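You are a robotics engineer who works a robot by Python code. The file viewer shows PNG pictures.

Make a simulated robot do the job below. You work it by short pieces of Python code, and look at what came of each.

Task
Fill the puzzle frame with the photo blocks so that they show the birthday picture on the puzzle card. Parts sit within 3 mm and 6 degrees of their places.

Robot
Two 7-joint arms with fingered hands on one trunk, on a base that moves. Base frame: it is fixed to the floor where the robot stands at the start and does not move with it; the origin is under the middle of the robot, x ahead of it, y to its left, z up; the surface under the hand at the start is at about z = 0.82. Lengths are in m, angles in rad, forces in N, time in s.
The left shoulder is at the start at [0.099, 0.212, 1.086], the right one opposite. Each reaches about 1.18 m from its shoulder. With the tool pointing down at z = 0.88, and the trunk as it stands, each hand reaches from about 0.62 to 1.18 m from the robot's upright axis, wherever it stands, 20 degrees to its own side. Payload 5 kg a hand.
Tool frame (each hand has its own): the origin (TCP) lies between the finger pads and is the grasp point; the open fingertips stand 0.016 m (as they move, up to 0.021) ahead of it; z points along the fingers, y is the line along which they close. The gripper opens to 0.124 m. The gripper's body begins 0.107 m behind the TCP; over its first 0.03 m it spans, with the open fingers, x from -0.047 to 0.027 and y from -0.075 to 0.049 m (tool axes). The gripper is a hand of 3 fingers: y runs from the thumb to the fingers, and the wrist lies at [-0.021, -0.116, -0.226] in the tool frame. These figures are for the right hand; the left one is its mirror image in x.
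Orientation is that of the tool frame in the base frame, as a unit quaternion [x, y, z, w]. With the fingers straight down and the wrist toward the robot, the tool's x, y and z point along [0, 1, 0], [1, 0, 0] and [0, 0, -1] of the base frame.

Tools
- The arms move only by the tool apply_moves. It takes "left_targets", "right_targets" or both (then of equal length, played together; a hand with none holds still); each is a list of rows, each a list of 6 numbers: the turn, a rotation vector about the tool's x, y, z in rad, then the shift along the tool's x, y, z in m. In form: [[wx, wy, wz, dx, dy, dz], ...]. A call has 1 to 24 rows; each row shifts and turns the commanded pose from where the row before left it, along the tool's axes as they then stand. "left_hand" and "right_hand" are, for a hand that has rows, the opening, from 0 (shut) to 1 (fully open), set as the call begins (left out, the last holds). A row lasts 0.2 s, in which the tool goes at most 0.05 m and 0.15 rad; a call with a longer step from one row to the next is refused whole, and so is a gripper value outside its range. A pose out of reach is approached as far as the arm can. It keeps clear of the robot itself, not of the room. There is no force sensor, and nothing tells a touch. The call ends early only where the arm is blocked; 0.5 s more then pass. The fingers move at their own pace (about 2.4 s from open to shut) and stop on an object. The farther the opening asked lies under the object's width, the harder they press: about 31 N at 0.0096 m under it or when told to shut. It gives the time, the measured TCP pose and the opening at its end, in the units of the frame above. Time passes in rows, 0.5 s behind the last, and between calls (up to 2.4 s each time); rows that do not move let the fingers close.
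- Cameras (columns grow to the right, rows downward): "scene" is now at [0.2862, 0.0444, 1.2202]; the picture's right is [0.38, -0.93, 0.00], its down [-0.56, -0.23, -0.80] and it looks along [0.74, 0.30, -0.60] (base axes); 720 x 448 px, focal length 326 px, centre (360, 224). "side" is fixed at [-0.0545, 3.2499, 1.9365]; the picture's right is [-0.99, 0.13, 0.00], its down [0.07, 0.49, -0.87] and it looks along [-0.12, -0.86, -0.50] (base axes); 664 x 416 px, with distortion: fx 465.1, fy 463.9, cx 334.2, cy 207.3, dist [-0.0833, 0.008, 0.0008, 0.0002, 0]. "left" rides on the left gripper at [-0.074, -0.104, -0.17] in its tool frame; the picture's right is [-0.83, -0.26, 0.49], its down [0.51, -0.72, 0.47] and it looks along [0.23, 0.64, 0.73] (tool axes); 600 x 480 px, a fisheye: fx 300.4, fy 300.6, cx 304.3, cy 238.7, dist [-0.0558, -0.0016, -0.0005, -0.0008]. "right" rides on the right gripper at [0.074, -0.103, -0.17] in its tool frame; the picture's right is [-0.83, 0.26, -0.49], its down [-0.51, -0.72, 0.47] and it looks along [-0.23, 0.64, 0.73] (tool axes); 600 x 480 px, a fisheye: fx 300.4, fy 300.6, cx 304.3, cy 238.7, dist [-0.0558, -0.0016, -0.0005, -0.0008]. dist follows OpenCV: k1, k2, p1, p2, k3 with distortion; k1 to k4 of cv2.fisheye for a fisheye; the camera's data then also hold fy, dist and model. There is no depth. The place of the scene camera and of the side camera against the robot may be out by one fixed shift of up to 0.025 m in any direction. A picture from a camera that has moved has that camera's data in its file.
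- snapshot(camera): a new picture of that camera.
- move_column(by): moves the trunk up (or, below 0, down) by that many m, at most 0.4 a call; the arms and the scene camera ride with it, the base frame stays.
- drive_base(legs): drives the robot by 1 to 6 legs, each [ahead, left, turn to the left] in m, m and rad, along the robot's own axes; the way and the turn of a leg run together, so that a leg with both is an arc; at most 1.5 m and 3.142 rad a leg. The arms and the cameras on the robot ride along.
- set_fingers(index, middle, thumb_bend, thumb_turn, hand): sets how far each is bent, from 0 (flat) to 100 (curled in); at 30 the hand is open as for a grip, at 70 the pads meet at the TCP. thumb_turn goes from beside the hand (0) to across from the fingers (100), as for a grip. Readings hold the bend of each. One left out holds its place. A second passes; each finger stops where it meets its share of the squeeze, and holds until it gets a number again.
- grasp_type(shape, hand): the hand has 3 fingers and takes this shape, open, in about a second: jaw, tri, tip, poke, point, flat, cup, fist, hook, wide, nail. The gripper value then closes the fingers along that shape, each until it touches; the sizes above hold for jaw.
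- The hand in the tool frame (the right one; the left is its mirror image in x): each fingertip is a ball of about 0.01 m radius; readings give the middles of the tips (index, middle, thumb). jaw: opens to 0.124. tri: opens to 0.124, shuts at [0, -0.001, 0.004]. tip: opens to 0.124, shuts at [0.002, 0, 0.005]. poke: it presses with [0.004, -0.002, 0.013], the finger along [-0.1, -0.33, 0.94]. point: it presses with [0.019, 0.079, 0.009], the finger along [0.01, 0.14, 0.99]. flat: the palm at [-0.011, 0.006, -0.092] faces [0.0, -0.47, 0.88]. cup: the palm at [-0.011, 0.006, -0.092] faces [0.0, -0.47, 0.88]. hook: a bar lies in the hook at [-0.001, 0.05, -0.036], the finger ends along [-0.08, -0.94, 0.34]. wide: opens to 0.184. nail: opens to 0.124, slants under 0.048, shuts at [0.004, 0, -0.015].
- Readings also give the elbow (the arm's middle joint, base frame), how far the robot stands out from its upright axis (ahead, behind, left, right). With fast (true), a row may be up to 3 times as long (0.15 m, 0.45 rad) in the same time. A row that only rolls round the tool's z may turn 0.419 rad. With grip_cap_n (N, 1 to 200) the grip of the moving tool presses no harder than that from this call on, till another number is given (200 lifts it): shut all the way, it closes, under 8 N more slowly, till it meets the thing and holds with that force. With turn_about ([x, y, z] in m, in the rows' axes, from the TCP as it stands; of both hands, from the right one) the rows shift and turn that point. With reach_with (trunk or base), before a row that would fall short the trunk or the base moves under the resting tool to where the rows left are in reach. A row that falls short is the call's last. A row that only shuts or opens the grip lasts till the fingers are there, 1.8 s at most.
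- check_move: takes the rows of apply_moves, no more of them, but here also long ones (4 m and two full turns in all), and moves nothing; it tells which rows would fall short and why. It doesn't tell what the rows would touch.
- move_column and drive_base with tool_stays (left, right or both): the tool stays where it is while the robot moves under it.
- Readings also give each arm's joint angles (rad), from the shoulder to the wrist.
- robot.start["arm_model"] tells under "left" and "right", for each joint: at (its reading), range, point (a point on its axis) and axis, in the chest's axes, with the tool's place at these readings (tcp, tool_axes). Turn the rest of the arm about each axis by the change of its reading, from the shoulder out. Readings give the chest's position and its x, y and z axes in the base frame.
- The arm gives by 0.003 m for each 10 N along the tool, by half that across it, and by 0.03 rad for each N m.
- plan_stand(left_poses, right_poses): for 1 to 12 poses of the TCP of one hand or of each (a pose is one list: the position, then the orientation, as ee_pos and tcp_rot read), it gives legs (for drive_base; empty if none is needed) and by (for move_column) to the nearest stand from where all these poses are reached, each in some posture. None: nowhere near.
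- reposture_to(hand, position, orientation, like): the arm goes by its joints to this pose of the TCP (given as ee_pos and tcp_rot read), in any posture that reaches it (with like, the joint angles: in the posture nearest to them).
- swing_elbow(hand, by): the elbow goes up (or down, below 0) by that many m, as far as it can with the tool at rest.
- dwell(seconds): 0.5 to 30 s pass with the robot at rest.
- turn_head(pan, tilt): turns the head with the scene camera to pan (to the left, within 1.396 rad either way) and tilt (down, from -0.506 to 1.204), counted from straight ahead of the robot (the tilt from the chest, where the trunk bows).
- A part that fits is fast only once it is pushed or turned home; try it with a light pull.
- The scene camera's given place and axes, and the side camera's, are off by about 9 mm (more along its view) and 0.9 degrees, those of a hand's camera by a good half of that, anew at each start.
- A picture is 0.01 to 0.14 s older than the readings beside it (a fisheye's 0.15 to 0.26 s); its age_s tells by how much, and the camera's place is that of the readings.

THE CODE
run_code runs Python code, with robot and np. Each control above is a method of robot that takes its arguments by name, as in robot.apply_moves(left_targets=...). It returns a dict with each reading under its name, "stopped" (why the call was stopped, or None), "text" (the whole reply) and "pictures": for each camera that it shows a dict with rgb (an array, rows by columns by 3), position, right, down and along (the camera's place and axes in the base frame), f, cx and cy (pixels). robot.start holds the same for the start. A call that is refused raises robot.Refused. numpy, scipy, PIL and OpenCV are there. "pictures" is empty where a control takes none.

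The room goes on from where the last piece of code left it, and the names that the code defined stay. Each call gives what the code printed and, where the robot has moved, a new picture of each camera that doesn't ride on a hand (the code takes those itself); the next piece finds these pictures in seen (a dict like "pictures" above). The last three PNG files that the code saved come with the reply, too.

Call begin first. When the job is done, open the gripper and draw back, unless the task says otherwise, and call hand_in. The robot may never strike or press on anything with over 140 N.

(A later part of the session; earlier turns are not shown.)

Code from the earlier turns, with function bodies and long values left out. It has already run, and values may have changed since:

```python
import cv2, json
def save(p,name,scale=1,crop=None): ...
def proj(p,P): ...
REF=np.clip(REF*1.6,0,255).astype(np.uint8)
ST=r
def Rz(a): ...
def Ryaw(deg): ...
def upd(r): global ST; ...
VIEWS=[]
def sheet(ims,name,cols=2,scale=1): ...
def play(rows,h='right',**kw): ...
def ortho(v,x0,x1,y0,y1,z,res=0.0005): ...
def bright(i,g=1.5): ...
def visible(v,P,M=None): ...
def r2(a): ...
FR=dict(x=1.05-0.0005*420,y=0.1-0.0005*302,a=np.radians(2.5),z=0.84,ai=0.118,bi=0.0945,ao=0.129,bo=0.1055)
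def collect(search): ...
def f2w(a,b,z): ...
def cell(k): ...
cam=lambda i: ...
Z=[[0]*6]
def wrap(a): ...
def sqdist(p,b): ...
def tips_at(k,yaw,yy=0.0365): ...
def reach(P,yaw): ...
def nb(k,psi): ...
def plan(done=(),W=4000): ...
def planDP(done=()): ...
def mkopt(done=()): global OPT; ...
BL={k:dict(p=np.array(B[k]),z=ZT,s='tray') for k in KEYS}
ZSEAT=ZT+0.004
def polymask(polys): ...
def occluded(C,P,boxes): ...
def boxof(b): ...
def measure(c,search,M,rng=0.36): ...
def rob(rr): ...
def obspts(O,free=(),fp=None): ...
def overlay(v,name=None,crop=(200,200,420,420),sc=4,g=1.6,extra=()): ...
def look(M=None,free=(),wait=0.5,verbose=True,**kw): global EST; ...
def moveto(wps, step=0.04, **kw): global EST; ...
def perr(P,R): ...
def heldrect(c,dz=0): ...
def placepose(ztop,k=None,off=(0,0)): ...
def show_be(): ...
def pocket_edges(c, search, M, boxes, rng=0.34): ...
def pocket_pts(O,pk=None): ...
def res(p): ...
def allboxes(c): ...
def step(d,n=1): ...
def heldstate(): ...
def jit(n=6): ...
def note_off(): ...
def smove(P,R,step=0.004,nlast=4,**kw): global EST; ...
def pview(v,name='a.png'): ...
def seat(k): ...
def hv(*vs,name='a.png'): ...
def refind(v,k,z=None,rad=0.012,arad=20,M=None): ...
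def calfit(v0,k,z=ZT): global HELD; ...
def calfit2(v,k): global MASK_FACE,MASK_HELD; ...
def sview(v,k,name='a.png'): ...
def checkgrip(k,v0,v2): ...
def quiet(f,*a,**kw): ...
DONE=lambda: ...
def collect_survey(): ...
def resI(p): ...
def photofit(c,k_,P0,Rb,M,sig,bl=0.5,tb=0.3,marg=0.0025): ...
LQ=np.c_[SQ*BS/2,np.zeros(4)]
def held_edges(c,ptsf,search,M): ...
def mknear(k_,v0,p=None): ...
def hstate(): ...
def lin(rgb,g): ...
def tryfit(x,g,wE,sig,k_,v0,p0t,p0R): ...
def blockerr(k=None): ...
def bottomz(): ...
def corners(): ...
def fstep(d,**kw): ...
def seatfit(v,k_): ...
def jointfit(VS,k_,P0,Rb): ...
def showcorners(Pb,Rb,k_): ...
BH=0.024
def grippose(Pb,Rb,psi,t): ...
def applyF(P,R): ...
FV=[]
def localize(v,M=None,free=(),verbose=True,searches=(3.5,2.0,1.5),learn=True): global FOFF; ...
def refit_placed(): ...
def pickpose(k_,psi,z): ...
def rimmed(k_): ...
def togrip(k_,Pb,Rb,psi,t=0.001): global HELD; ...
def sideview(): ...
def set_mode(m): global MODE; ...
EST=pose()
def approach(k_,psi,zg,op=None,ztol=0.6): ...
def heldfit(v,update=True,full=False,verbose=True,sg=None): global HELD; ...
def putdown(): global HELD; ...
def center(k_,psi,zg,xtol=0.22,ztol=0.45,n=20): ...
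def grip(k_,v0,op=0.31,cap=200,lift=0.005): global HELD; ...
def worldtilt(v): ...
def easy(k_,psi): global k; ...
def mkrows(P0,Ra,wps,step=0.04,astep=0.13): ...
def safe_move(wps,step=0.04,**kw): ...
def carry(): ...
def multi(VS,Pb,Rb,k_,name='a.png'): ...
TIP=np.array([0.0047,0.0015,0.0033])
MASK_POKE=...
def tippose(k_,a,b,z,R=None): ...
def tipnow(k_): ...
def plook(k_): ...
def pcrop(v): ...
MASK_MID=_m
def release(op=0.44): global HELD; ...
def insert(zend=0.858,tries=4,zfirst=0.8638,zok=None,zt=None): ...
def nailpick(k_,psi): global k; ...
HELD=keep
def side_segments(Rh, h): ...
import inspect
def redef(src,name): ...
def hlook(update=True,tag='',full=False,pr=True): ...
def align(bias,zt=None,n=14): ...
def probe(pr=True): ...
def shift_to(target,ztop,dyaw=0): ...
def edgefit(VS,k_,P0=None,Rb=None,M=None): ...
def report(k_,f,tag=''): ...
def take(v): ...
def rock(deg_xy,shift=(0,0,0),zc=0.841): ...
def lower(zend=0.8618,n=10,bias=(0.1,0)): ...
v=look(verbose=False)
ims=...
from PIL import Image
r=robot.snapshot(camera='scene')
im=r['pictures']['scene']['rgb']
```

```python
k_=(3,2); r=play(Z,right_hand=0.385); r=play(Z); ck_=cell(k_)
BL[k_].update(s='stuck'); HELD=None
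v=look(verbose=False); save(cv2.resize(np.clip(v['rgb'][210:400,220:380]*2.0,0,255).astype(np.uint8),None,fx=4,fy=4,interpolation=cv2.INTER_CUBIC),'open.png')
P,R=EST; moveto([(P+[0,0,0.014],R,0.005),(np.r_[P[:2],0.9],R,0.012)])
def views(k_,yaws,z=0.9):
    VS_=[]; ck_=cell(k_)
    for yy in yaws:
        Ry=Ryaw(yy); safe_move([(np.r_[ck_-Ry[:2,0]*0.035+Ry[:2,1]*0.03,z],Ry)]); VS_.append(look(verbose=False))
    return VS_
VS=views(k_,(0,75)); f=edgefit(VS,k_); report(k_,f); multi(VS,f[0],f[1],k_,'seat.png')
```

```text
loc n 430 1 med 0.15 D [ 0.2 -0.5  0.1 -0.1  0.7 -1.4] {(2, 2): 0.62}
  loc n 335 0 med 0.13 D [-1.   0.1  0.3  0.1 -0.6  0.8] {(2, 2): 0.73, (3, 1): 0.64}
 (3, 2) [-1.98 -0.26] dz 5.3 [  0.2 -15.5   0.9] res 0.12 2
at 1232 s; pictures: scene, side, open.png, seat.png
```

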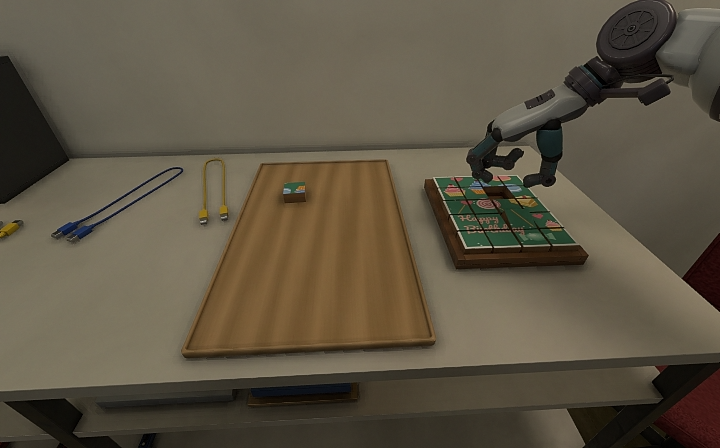

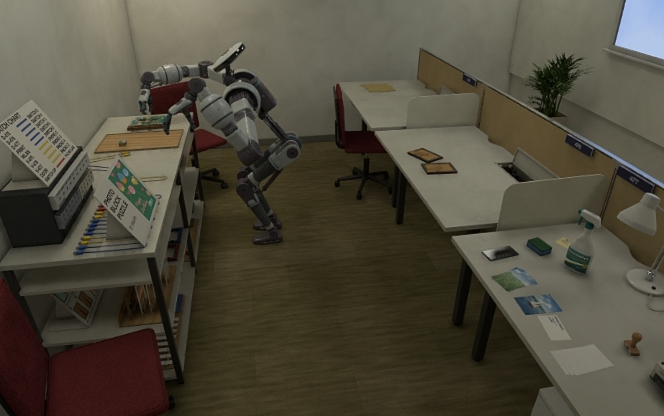

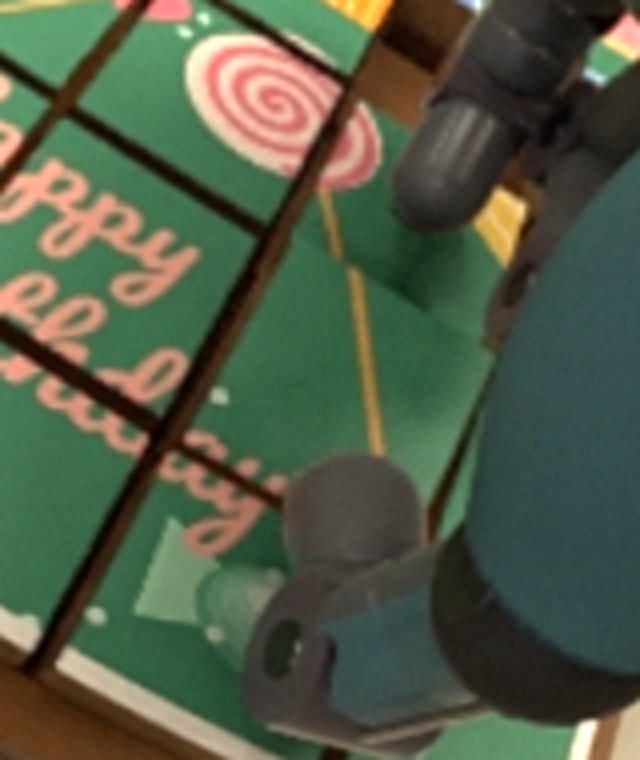

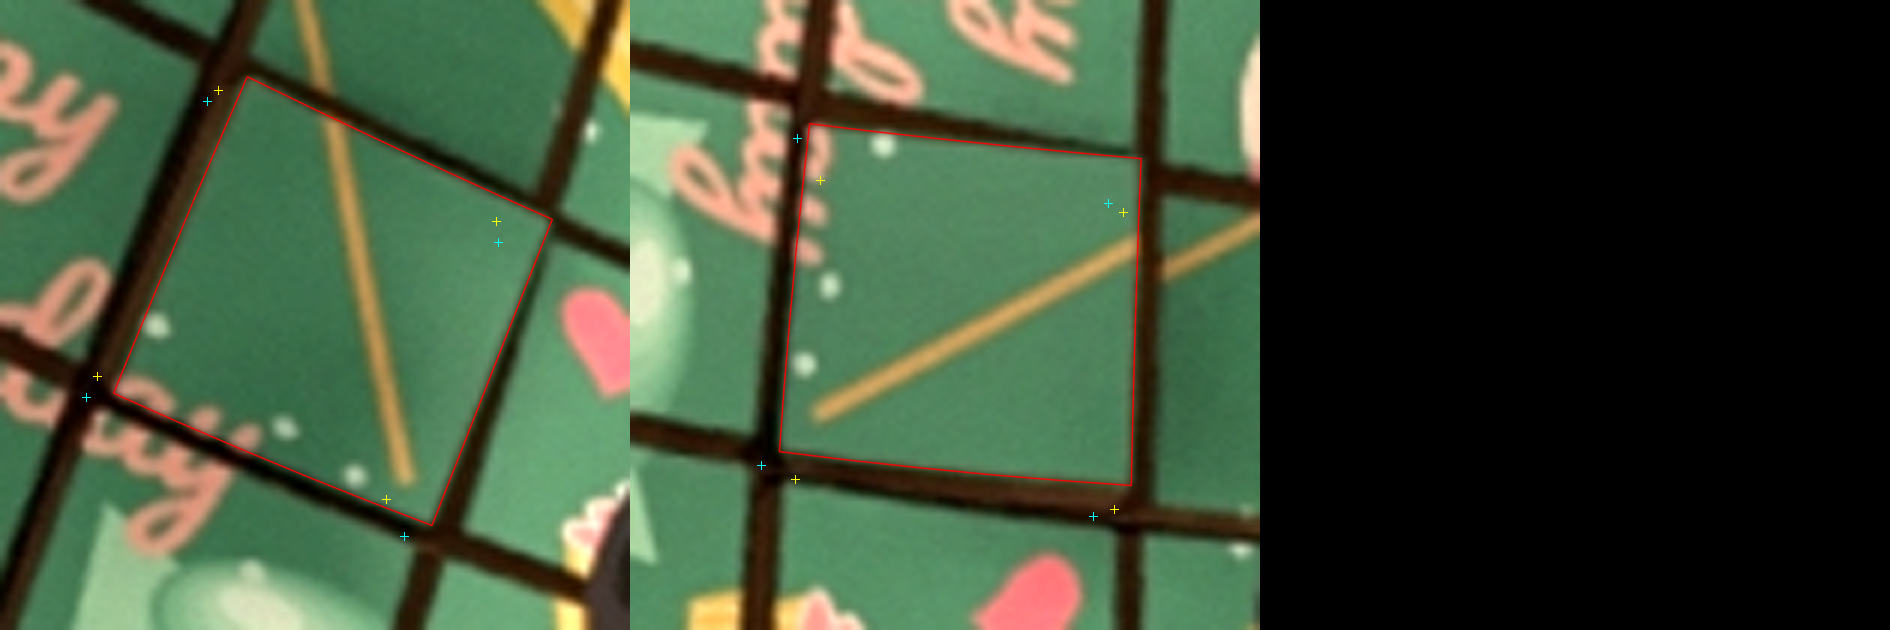

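```python
print(TIP)
for kk in [(2,2),(4,2),(3,1),(3,3)]: report(kk,edgefit(VS,kk))
f=edgefit(VS,k_,f[0],f[1]); report(k_,f); F32=f
C=f[0]+LQ@f[1].T; B=f[0]+(LQ-[0,0,BH])@f[1].T
loc=lambda Q:np.c_[(Q[:,:2]-cell(k_))@r2(FR['a']),Q[:,2]]*1000
print(loc(C).round(1)); print(loc(B).round(1))
```

```text
[0.0047 0.0015 0.0033]
 (2, 2) [ 0.92 -0.16] dz -0.0 [-0.1  0.1  0.5] res 0.10 2
 (4, 2) [-0.37  0.54] dz 0.2 [ 0.1 -0.9  0.2] res 0.11 2
 (3, 1) [-0.18  0.67] dz 0.5 [-0.1 -0.5  0.4] res 0.09 2
 (3, 3) [ 0.01 -0.53] dz 0.4 [-0.5  0.5  0. ] res 0.07 2
 (3, 2) [-1.99 -0.26] dz 5.3 [  0.2 -15.8   0.9] res 0.11 2
[[ 18.7  21.9 866.8]
 [ 19.4 -21.8 866.7]
 [-22.6 -22.4 854.9]
 [-23.3  21.2 855. ]]
[[ 25.2  22.  843.7]
 [ 25.9 -21.6 843.6]
 [-16.1 -22.3 831.8]
 [-16.8  21.4 831.9]]
at 1232 s; pictures: none, as the robot has not moved
```

```python
RP=Ryaw(np.degrees(FR['a']))
safe_move([tippose(k_,36,0,905)])
upd(robot.grasp_type(shape='poke',hand='right')); v=plook(k_); print(ST['right_fingertips'])
moveto([tippose(k_,36,0,876)],step=0.01); v=plook(k_)
moveto([tippose(k_,35,0,869.5)],step=0.004); v=plook(k_)
moveto([tippose(k_,33,0,867.2)],step=0.003); v=plook(k_)
def hview(v,name='a.png',g=2.0): save(cv2.resize(np.clip(v['rgb'][210:400,220:380]*g,0,255).astype(np.uint8),None,fx=4,fy=4,interpolation=cv2.INTER_CUBIC),name)
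hview(v)
```

```text
loc n 392 0 med 0.13 D [ 0.1  0.1  0.3 -0.1 -0.1 -0.3] {(2, 2): 0.74}
tip [ 35.1  -1.1 905.5] D [ 0.1  0.1  0.3 -0.1 -0.1 -0.3] [0.0039, 0.004, 0.0049]
[[0.0039, 0.004, 0.0049], [-0.0131, -0.0045, -0.0562], [0.0093, -0.0039, -0.0484]]
tip [ 36.   -0.5 876.4] D [ 0.4  0.6 -0.8 -0.9  0.5  0.8] [0.0054, 0.0013, 0.0044]
tip [ 35.1   2.1 868.5] D [ 0.1  0.5 -0.2 -0.3  0.2  1.2] [0.0054, 0.0013, 0.0044]
tip [ 33.2   0.5 867.4] D [-0.1 -0.3 -0.1 -0.3 -0.1 -0.8] [0.0054, 0.0013, 0.0044]
at 1241 s; pictures: scene, side, a.png
```

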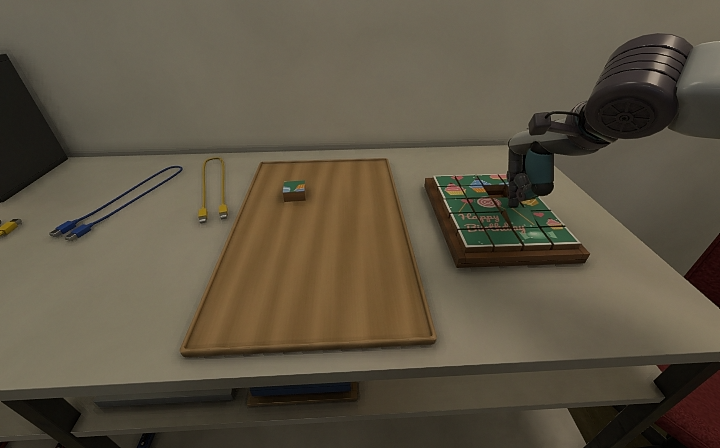

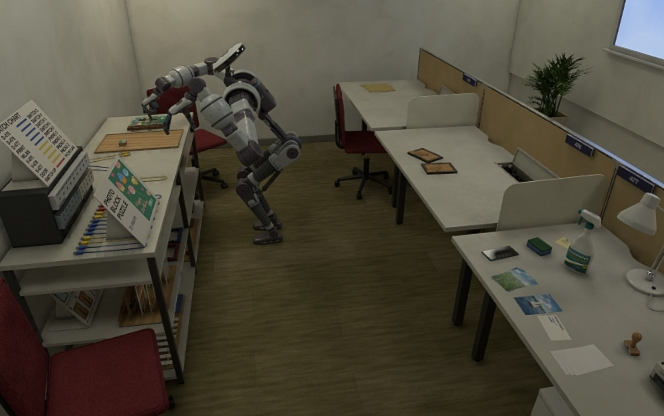

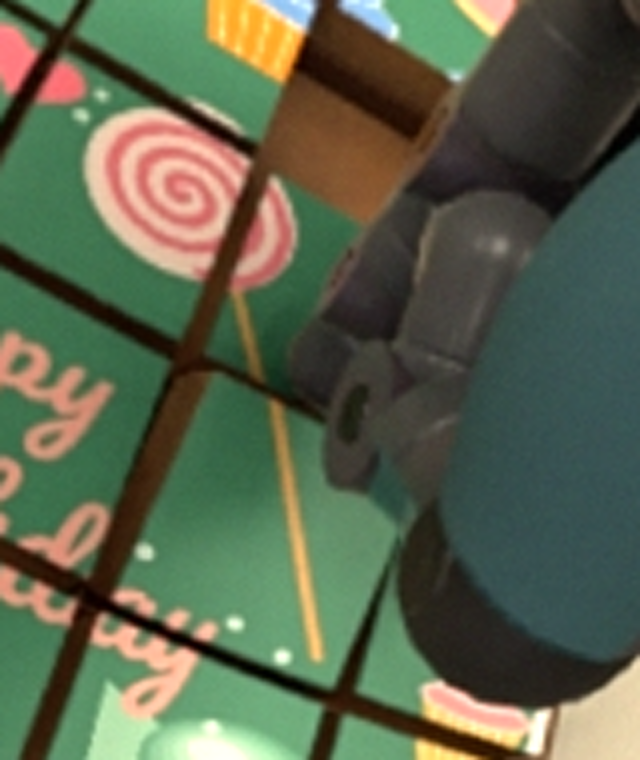

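```python
TIP=np.array(ST['right_fingertips'][0]); print(tipnow(k_))
ims=[]
for a_ in (29.5,28,26.7):
    moveto([tippose(k_,a_,0,866.5)],step=0.002); v=plook(k_); ims.append(cv2.resize(np.clip(v['rgb'][230:390,220:360]*2.0,0,255).astype(np.uint8),None,fx=4,fy=4,interpolation=cv2.INTER_CUBIC))
    report(k_,edgefit([v],k_,F32[0],F32[1],MASK_POKE))
save(np.hstack(ims),'a.png')
```

```text
[ 32.97408107   1.14731536 866.34180551]
tip [ 29.6  -0.9 866.2] D [-0.1 -0.  -0.2 -0.8 -0.1  0.7] [0.0054, 0.0013, 0.0044]
 (3, 2) [-2.56  0.26] dz 6.4 [  1.3 -15.    1.2] res 0.05 1
tip [ 27.8  -0.  866.4] D [-0.1  0.  -0.5 -0.1  0.7 -0.7] [0.0054, 0.0013, 0.0044]
 (3, 2) [-1.8   1.79] dz 5.9 [ 4.4 -2.2  1.3] res 0.06 1
tip [ 28.1  -0.3 867.3] D [ 0.2 -1.5  0.1 -0.6  0.2 -0.9] [0.0054, 0.0013, 0.0044]
 (3, 2) [-1.69  1.63] dz 5.5 [ 4.1 -2.6  1.4] res 0.06 1
at 1245 s; pictures: scene, side, a.png
```

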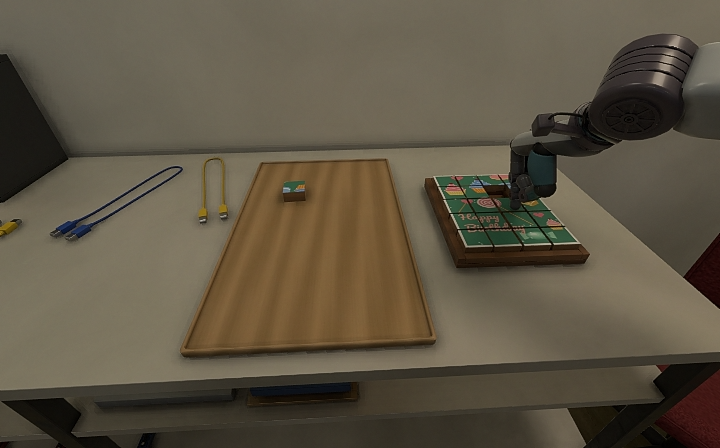

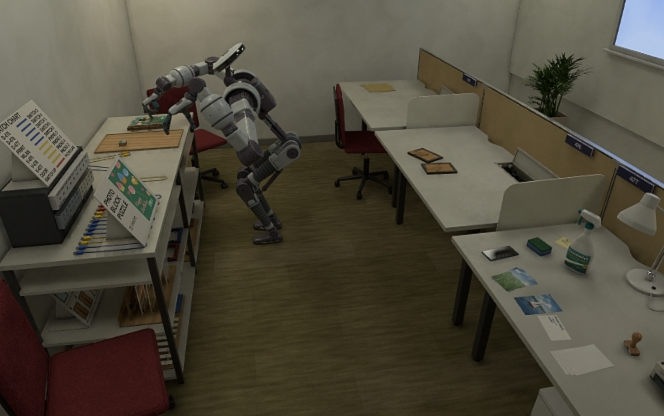

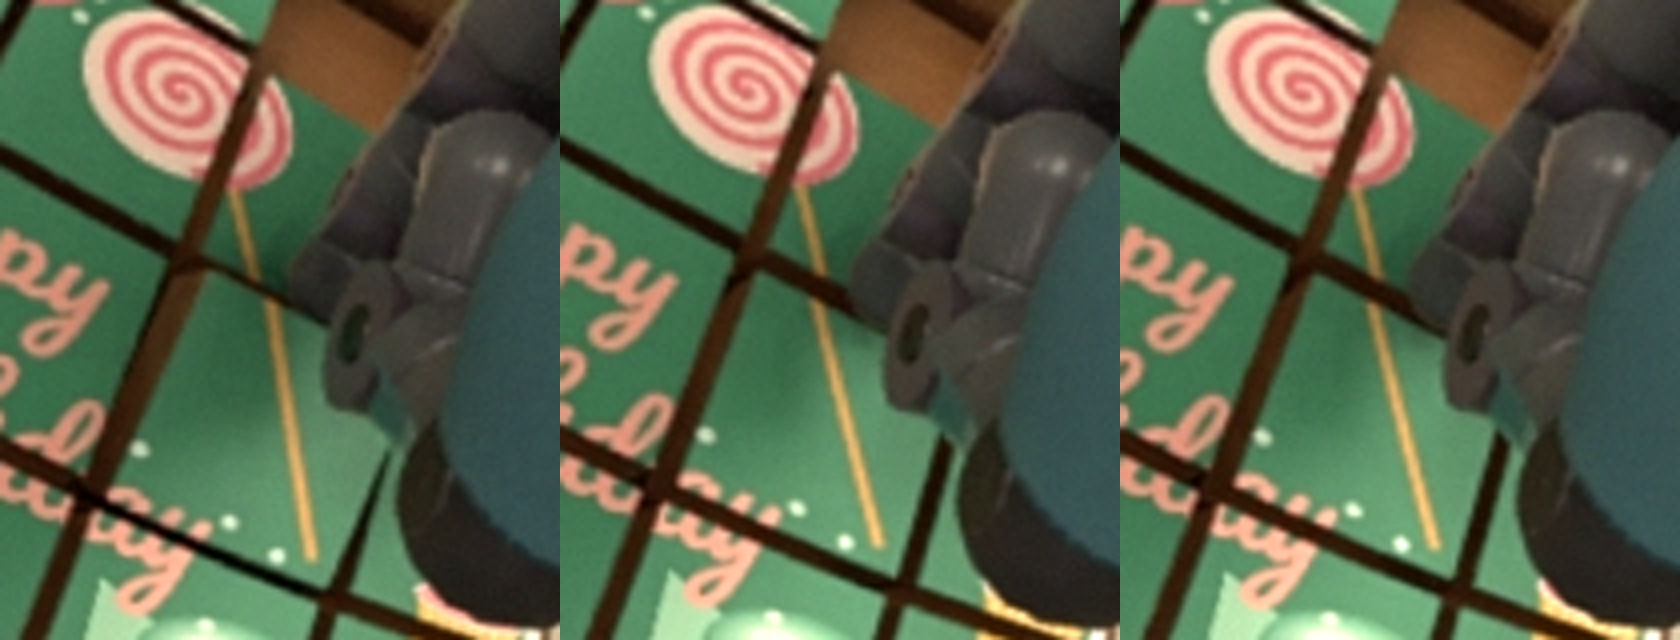

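```python
moveto([tippose(k_,30,0,880),tippose(k_,30,0,905)],step=0.008)
set_mode('nail'); play(Z,right_hand=0.385)
VS=views(k_,(0,75)); f=edgefit(VS,k_); a=report(k_,f); multi(VS,f[0],f[1],k_,'seat.png')
for kk in [(2,2),(4,2),(3,1),(3,3)]: report(kk,edgefit(VS,kk))
if abs(f[0][2]-ZSEAT)<0.0012 and np.abs(a).max()<2:
    BL[k_].update(s='placed',p=np.r_[f[0][:2],np.arctan2(f[1][1,0],f[1][0,0])],z=ZSEAT,since=len(FV)-2)
    for kk in [(2,2),(4,2),(3,1),(3,3)]: BL[kk]['since']=len(FV)-2
    refit_placed()
print(len(DONE()))
```

```text
(3, 2) [-0.39 -0.28] dz 0.2 [ 0.2 -0.2  0.2] res 0.08 2
 (2, 2) [ 0.66 -0.16] dz 0.2 [ 0.  -0.3  0.4] res 0.08 2
 (4, 2) [-0.45  0.51] dz 0.3 [ 0.3 -0.8  0.2] res 0.08 2
 (3, 1) [-0.15  0.57] dz 0.5 [-0.1 -0.   0.4] res 0.09 2
 (3, 3) [ 0.11 -0.51] dz 0.2 [-0.2  0.9  0.1] res 0.07 2
19
at 1253 s; pictures: scene, side, seat.png
```

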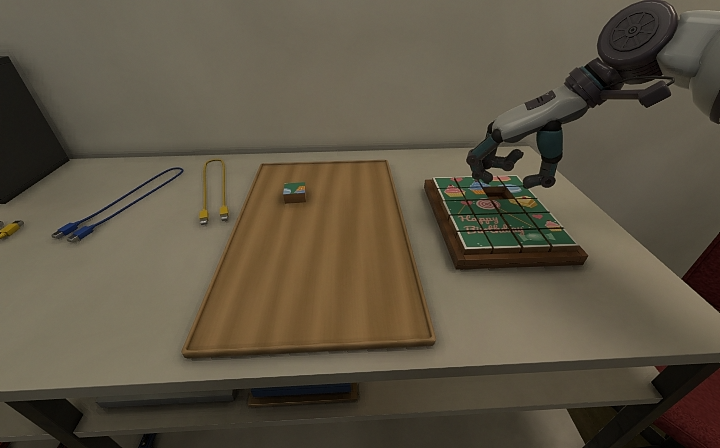

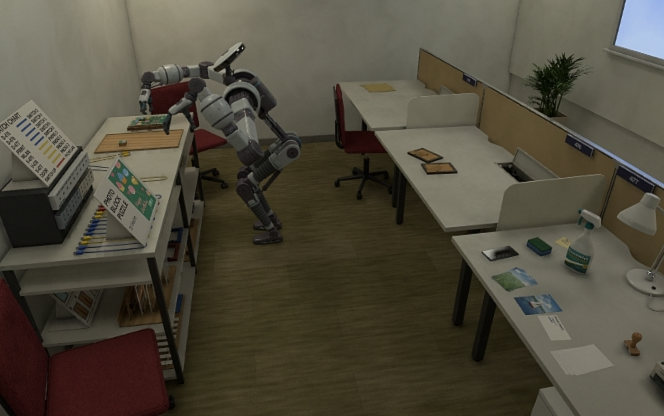

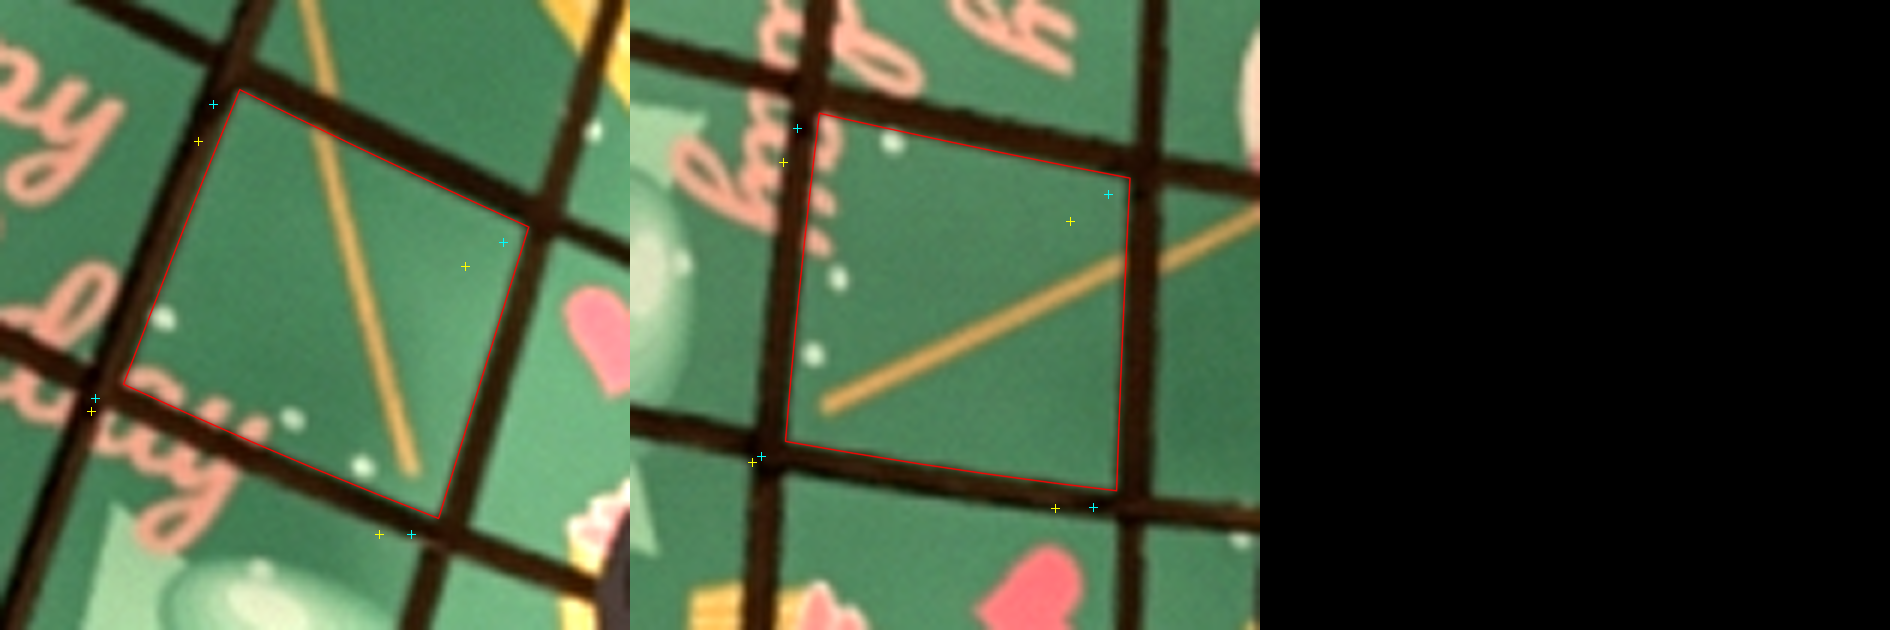

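```python
def lower(zend=0.8618,n=6,bias=(0.1,0)):
    bias=np.array(bias,float); v=probe(False); take(v); yawsum=0
    for i in range(n):
        e,a=blockerr(); bz=bottomz(); top=e[:2]+24*np.radians([a[1],-a[0]])
        if e[2]<zend*1000+0.5 and bz.max()<840.6: return v
        if np.abs(a[:2]).max()>4.2 or abs(a[2])>2.2: pview(v); raise RuntimeError('tilted')
        entered=bz.max()<841.2; err=bias-e[:2]; dz=max(zend*1000-e[2],-2.5)
        if entered: d=0.6*(bias-top)
        elif np.abs(err).max()>0.8: d=err*0.9; dz=0.2
        elif bz.min()<841.8: d=0.5*err+0.2*(bias-top)
        else: d=0.7*err
        dy=0 if entered or abs(a[2])<0.6 or abs(yawsum)>1 else -0.6*a[2]; yawsum+=dy
        P,R=EST; Q=Rz(np.radians(dy)); c=P+R@HELD['t']
        moveto([(c+Q@(P-c)+np.r_[r2(FR['a'])@d,dz]/1000,Q@R)],step=0.004); v=probe(); take(v); print('      bz',v['bz'].round(1))
        if v['ph']>2.9: pview(v); raise RuntimeError('fit poor')
    pview(v); raise RuntimeError('not in')
safe_move([(np.array([0.80,0.12,0.92]),Ryaw(0))])
v0,v2=nailpick((1,2),90); v,e,a=hlook(); pview(v,'b.png')
```

```text
===== (1, 2) 90
at grip (1, 2) (array([ 0.43, -0.34, -0.1 ]), array([ 0.14,  0.08, -0.28])) lsd [0.2  0.41 0.53]
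centred 6 [0.42 0.33 0.13] [0.07 0.11 0.23]
  width 0.0357 t [ 1.81 -0.47 -7.64] p 1.6 [[0.0036, 0.0276, -0.0138], [-0.0132, -0.0032, -0.0712], [0.003, -0.0296, -0.0156]]
  held n 25 med 0.12 photo 1.7 shift [0.02 0.08 0.31] [-0.18 -1.86 -0.  ] sd [0.4  0.53 0.9  0.61 0.49 0.29]
 [ 52.8  413.15 855.36] [  -2.3    0.2 -176.2] | t [ 1.97 -0.52 -7.66] lean [1.4 2.1] e0.10 p1.6 w 0.0357 ymid -1.00
at 1273 s; pictures: scene, side, b.png
```

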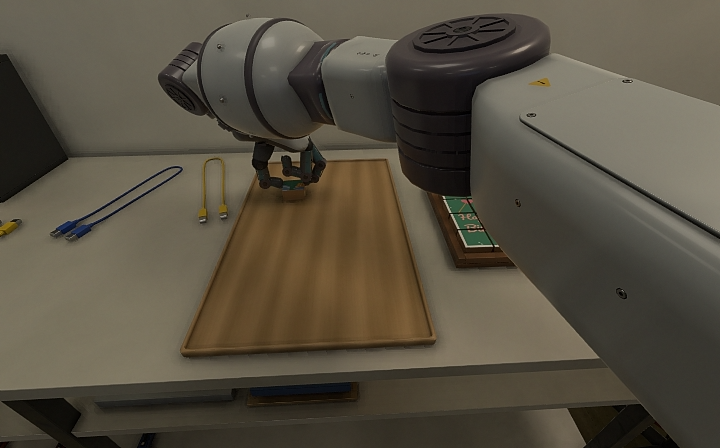

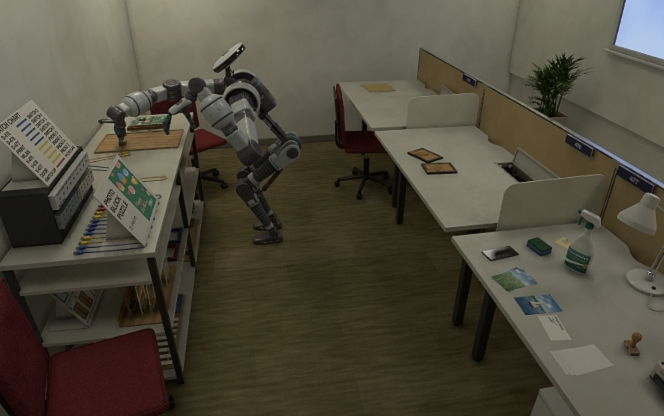

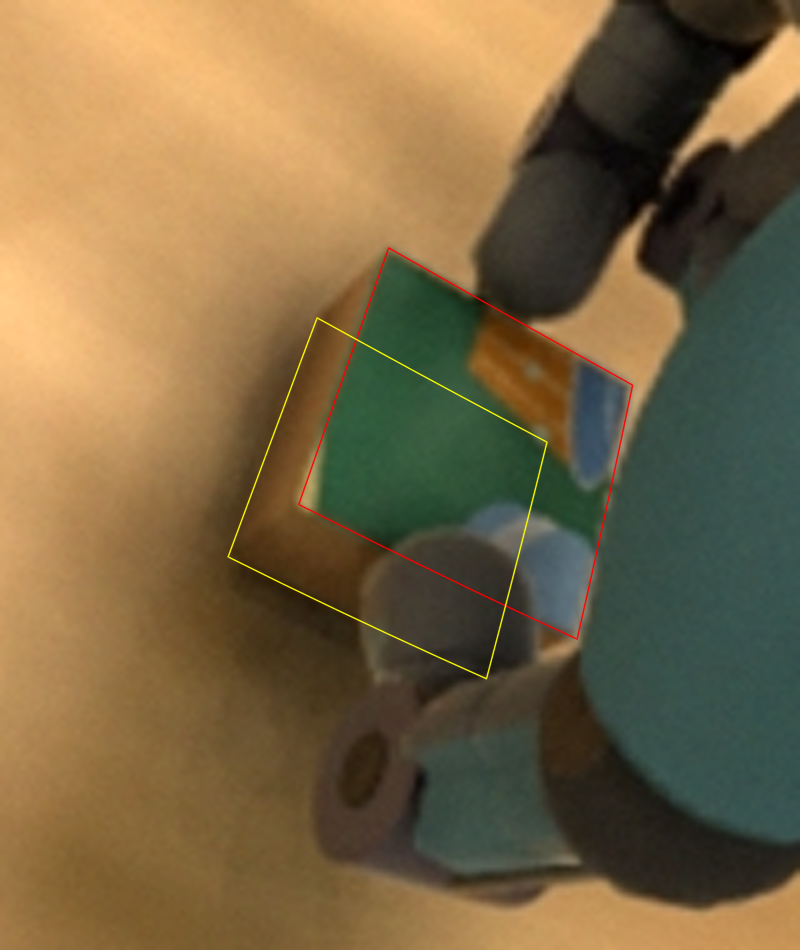

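```python
v,e,a=carry(); pview(v,'b.png'); v=align([0.1,0.1],zt=0.8685); pview(v); print(ST['right_fingertips'],ST['right_grip_width'])
```

```text
[ 26.9  243.49 903.8 ] [ -2.1  -3.  -70.7] | t [ 2.26 -0.59 -7.67] lean [3.1 2.1] e0.16 p1.5 w 0.0354 ymid -1.00
hover [ -2.98  -2.24 885.19] [-0.6 -1.1  0.3] | t [ 2.31 -0.71 -7.66] lean [4.1 2.7] e0.21 p1.7 w 0.0354 ymid -1.00
 aligned 1 [  0.26   0.01 868.77] [-0.4 -0.  -0.1] lsd [0.03 0.06 0.09] t [ 1.83 -1.   -7.66] lean [5.1 2.5]
[[0.0036, 0.0276, -0.0138], [-0.0132, -0.0032, -0.0712], [0.002, -0.0294, -0.0166]] 0.0353
at 1287 s; pictures: scene, side, b.png, a.png
```

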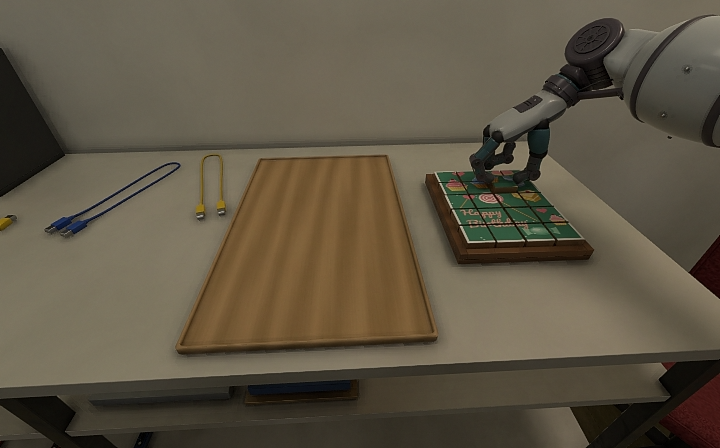

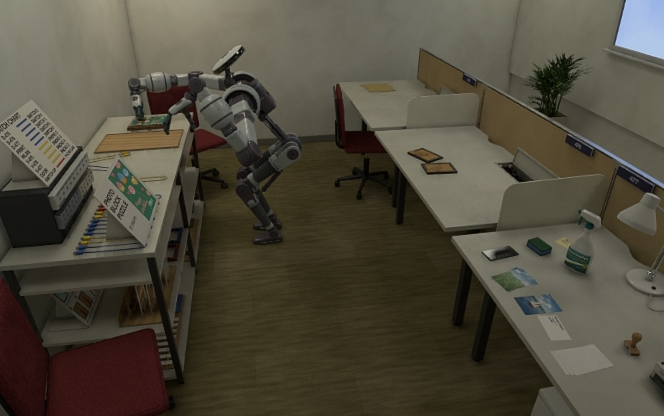

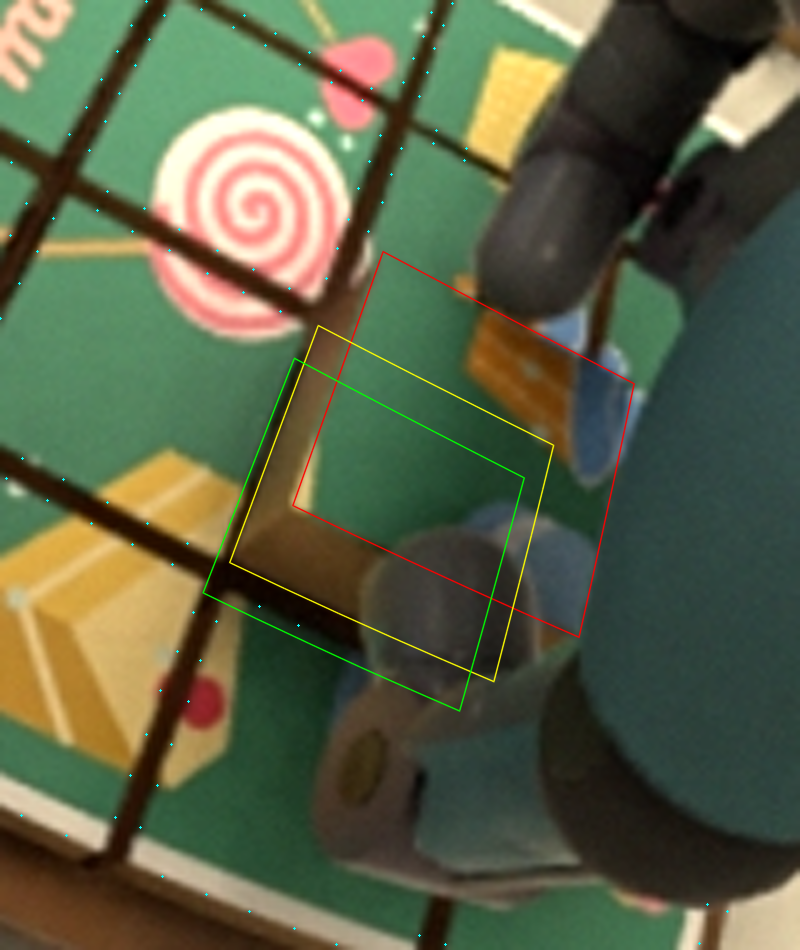

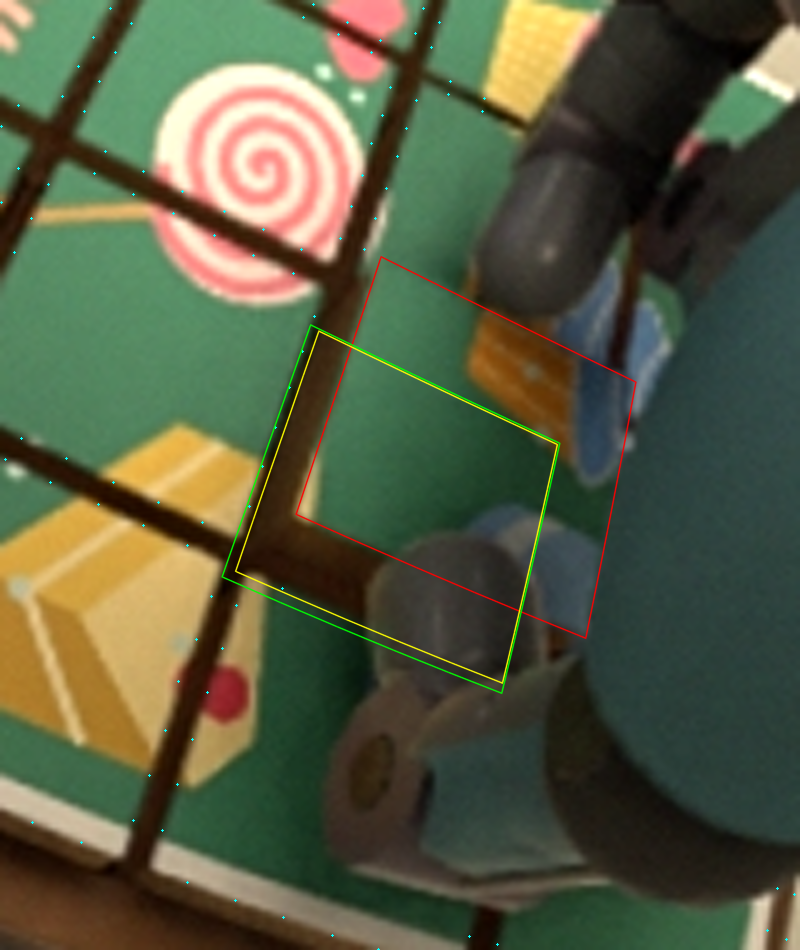

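```python
v=lower(bias=(0.1,0.1)); pview(v)
```

```text
rigid [  0.24   0.16 866.64] seen [ -0.42   0.37 866.69] [-0.1  0.5 -0.9] hand [ 0.5  0.2 -0. ] [-0.1  0.4  1. ] p1.6 ymid -1.25
      bz [842.5 842.5 842.9 842.9]
  rigid [ -0.43  -0.66 864.65] seen [ -0.28  -0.69 864.66] [-0.2  0.1 -0.5] hand [-0.  0. -0.] [ 0.1 -0.4  0.1] p1.6 ymid -1.25
      bz [840.5 840.7 840.8 840.6]
  rigid [ -0.16   0.12 862.57] seen [ -0.21   0.07 862.56] [-0.2  0.4 -0.2] hand [-0.1 -0.   0. ] [ 0.1  0.3 -0.2] p1.6 ymid -1.25
      bz [838.3 838.5 838.8 838.6]
  rigid [  0.18  -0.01 861.19] seen [ -0.     0.01 861.19] [-0.3  0.8 -0.3] hand [0.  0.1 0. ] [0.1 0.4 0.2] p1.6 ymid -1.25
      bz [836.8 837.  837.6 837.4]
at 1292 s; pictures: scene, side, a.png
```

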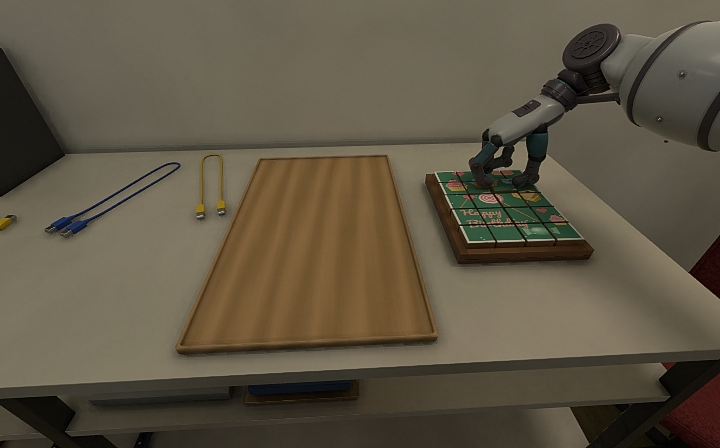

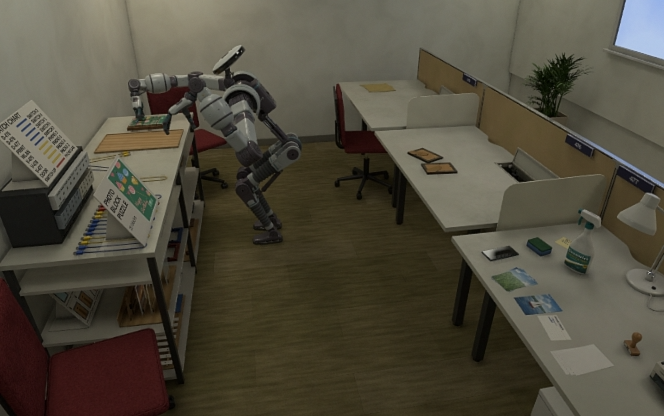

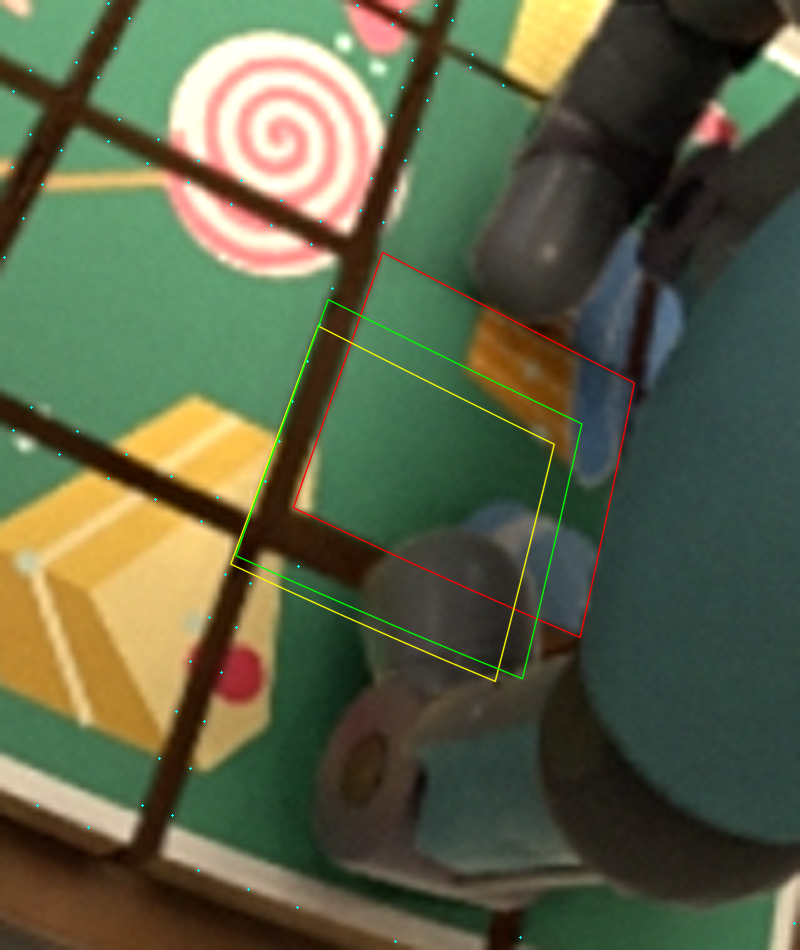

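```python
release(0.37)
ALL=list(release.VS)
for kk,yy in (((1,1),0),((3,1),-20),((3,2),-70),((1,2),-60),((0,1),70),((3,1),90),((1,3),30)):
    ALL+=views(kk,(yy,),z=0.91)
for kk in sorted(BL): report(kk,edgefit(ALL,kk))
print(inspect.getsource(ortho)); print(type(REF),getattr(REF,'shape',None))
```

```text
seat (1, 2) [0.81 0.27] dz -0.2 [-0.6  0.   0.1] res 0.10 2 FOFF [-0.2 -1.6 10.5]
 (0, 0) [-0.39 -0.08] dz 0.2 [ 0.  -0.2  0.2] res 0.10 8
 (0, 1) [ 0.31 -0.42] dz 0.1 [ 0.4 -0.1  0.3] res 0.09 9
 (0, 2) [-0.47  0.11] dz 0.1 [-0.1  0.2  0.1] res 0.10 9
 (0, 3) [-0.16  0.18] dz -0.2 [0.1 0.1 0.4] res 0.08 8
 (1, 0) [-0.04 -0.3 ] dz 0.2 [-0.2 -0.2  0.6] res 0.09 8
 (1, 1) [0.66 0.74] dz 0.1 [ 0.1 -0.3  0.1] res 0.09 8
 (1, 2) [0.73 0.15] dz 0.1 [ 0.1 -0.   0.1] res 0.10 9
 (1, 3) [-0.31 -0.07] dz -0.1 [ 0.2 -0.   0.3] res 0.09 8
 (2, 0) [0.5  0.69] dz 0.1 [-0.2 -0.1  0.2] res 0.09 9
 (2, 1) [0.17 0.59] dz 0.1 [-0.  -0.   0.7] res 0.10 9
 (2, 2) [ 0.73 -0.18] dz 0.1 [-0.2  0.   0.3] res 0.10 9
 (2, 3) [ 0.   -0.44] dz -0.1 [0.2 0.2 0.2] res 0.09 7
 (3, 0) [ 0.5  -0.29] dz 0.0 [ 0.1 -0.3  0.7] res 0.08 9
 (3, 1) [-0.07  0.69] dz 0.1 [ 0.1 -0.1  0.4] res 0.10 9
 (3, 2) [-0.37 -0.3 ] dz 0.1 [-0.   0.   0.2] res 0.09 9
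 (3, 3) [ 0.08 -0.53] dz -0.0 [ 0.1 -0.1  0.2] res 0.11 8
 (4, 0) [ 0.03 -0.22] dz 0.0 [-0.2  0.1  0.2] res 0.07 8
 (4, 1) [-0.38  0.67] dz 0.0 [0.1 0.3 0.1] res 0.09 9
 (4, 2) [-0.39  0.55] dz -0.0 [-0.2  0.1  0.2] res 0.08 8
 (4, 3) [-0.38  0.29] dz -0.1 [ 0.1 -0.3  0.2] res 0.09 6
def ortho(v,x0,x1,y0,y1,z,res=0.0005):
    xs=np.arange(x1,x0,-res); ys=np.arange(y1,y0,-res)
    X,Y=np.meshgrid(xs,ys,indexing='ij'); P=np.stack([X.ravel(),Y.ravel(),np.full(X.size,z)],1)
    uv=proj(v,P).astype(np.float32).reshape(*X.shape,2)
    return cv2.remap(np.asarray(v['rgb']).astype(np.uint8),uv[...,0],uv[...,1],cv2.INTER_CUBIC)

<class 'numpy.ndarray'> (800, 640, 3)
at 1317 s; pictures: scene, side, seat.png
```

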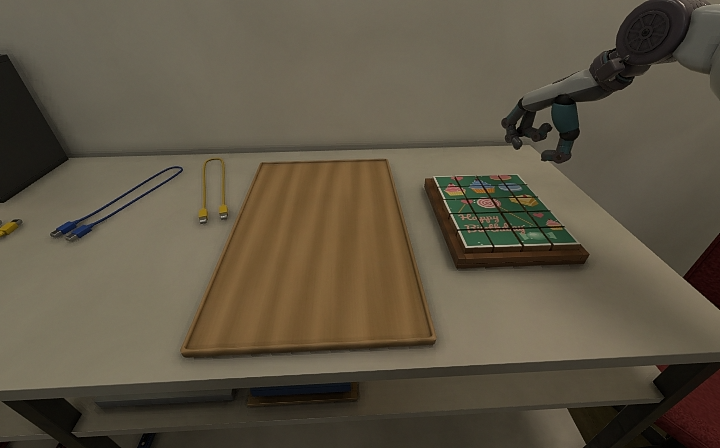

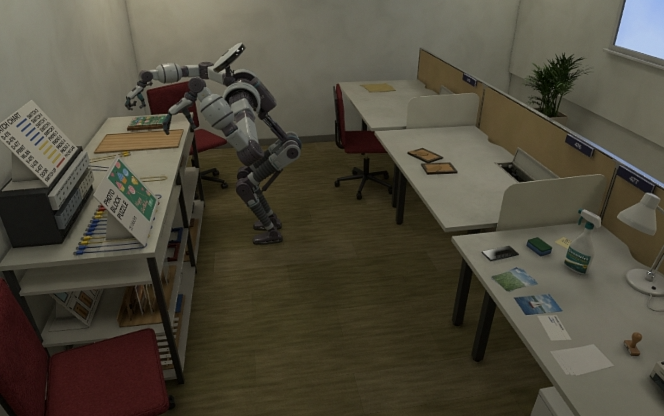

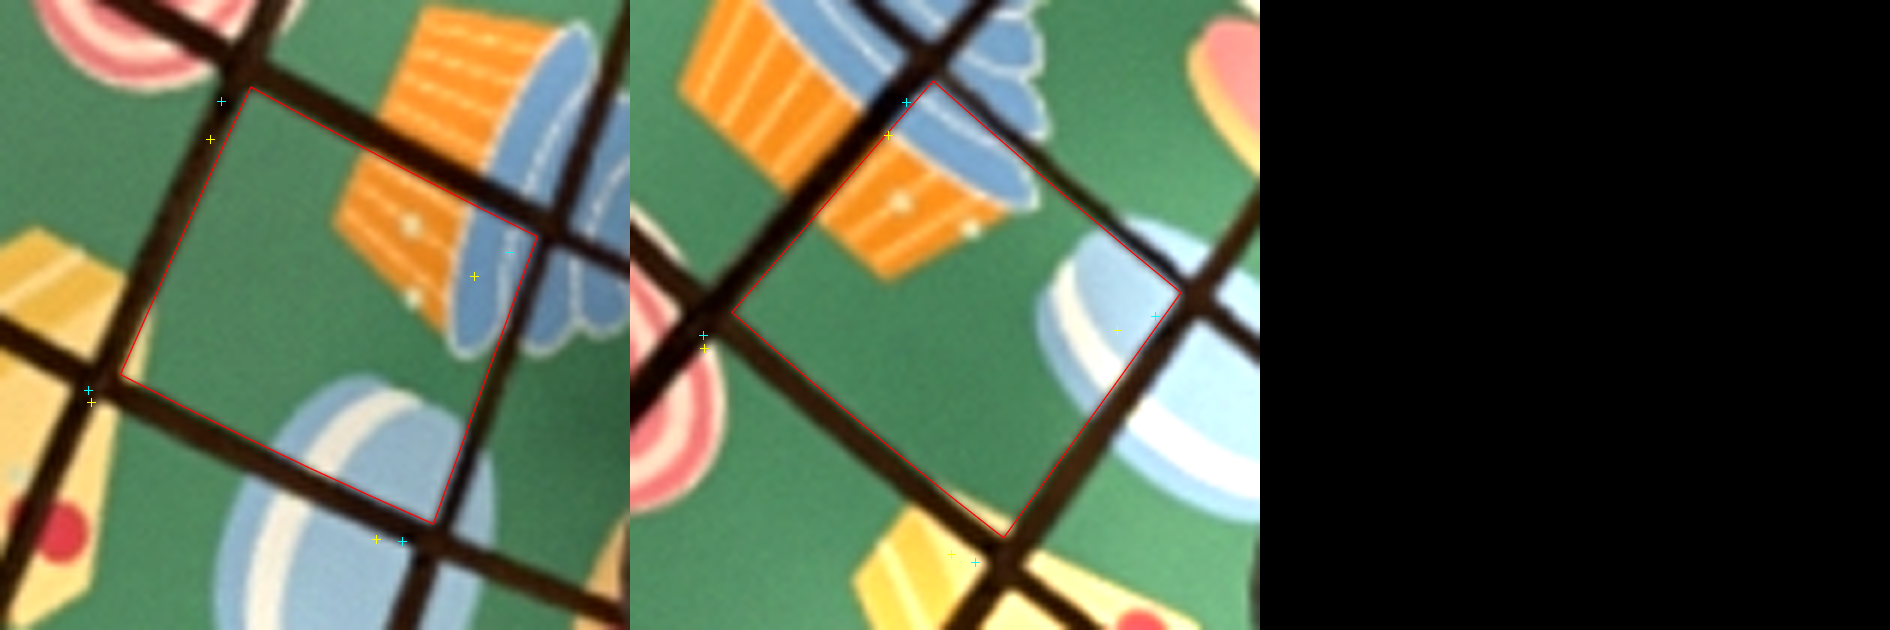

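```python
res_=0.0003; xs=np.arange(0.14,-0.14,-res_); ys=np.arange(0.115,-0.115,-res_)
X,Y=np.meshgrid(xs,ys,indexing='ij'); L=np.stack([X.ravel(),Y.ravel()],1); Pw=np.c_[L@r2(FR['a']).T+[FR['x'],FR['y']],np.full(len(L),ZSEAT)]
st=[]
for x in ALL:
    c=x['c']; uv=proj(c,Pw).astype(np.float32).reshape(*X.shape,2); im=cv2.remap(c['rgb'].astype(np.float32),uv[...,0],uv[...,1],cv2.INTER_CUBIC)
    m=visible(c,Pw,MASK_MID).reshape(X.shape); im[~m]=np.nan; st.append(im)
import warnings; warnings.simplefilter('ignore')
top=np.nan_to_num(np.nanmedian(np.array(st),0)); top=np.clip(top*1.8,0,255).astype(np.uint8)
ref=np.clip(REF.astype(np.float32)*(230/np.percentile(REF,99)),0,255).astype(np.uint8); ref=cv2.resize(ref,(int(640*top.shape[0]/800),top.shape[0]))
save(np.hstack([top,ref]),'final.png')
```

```text
at 1317 s; pictures: final.png
```

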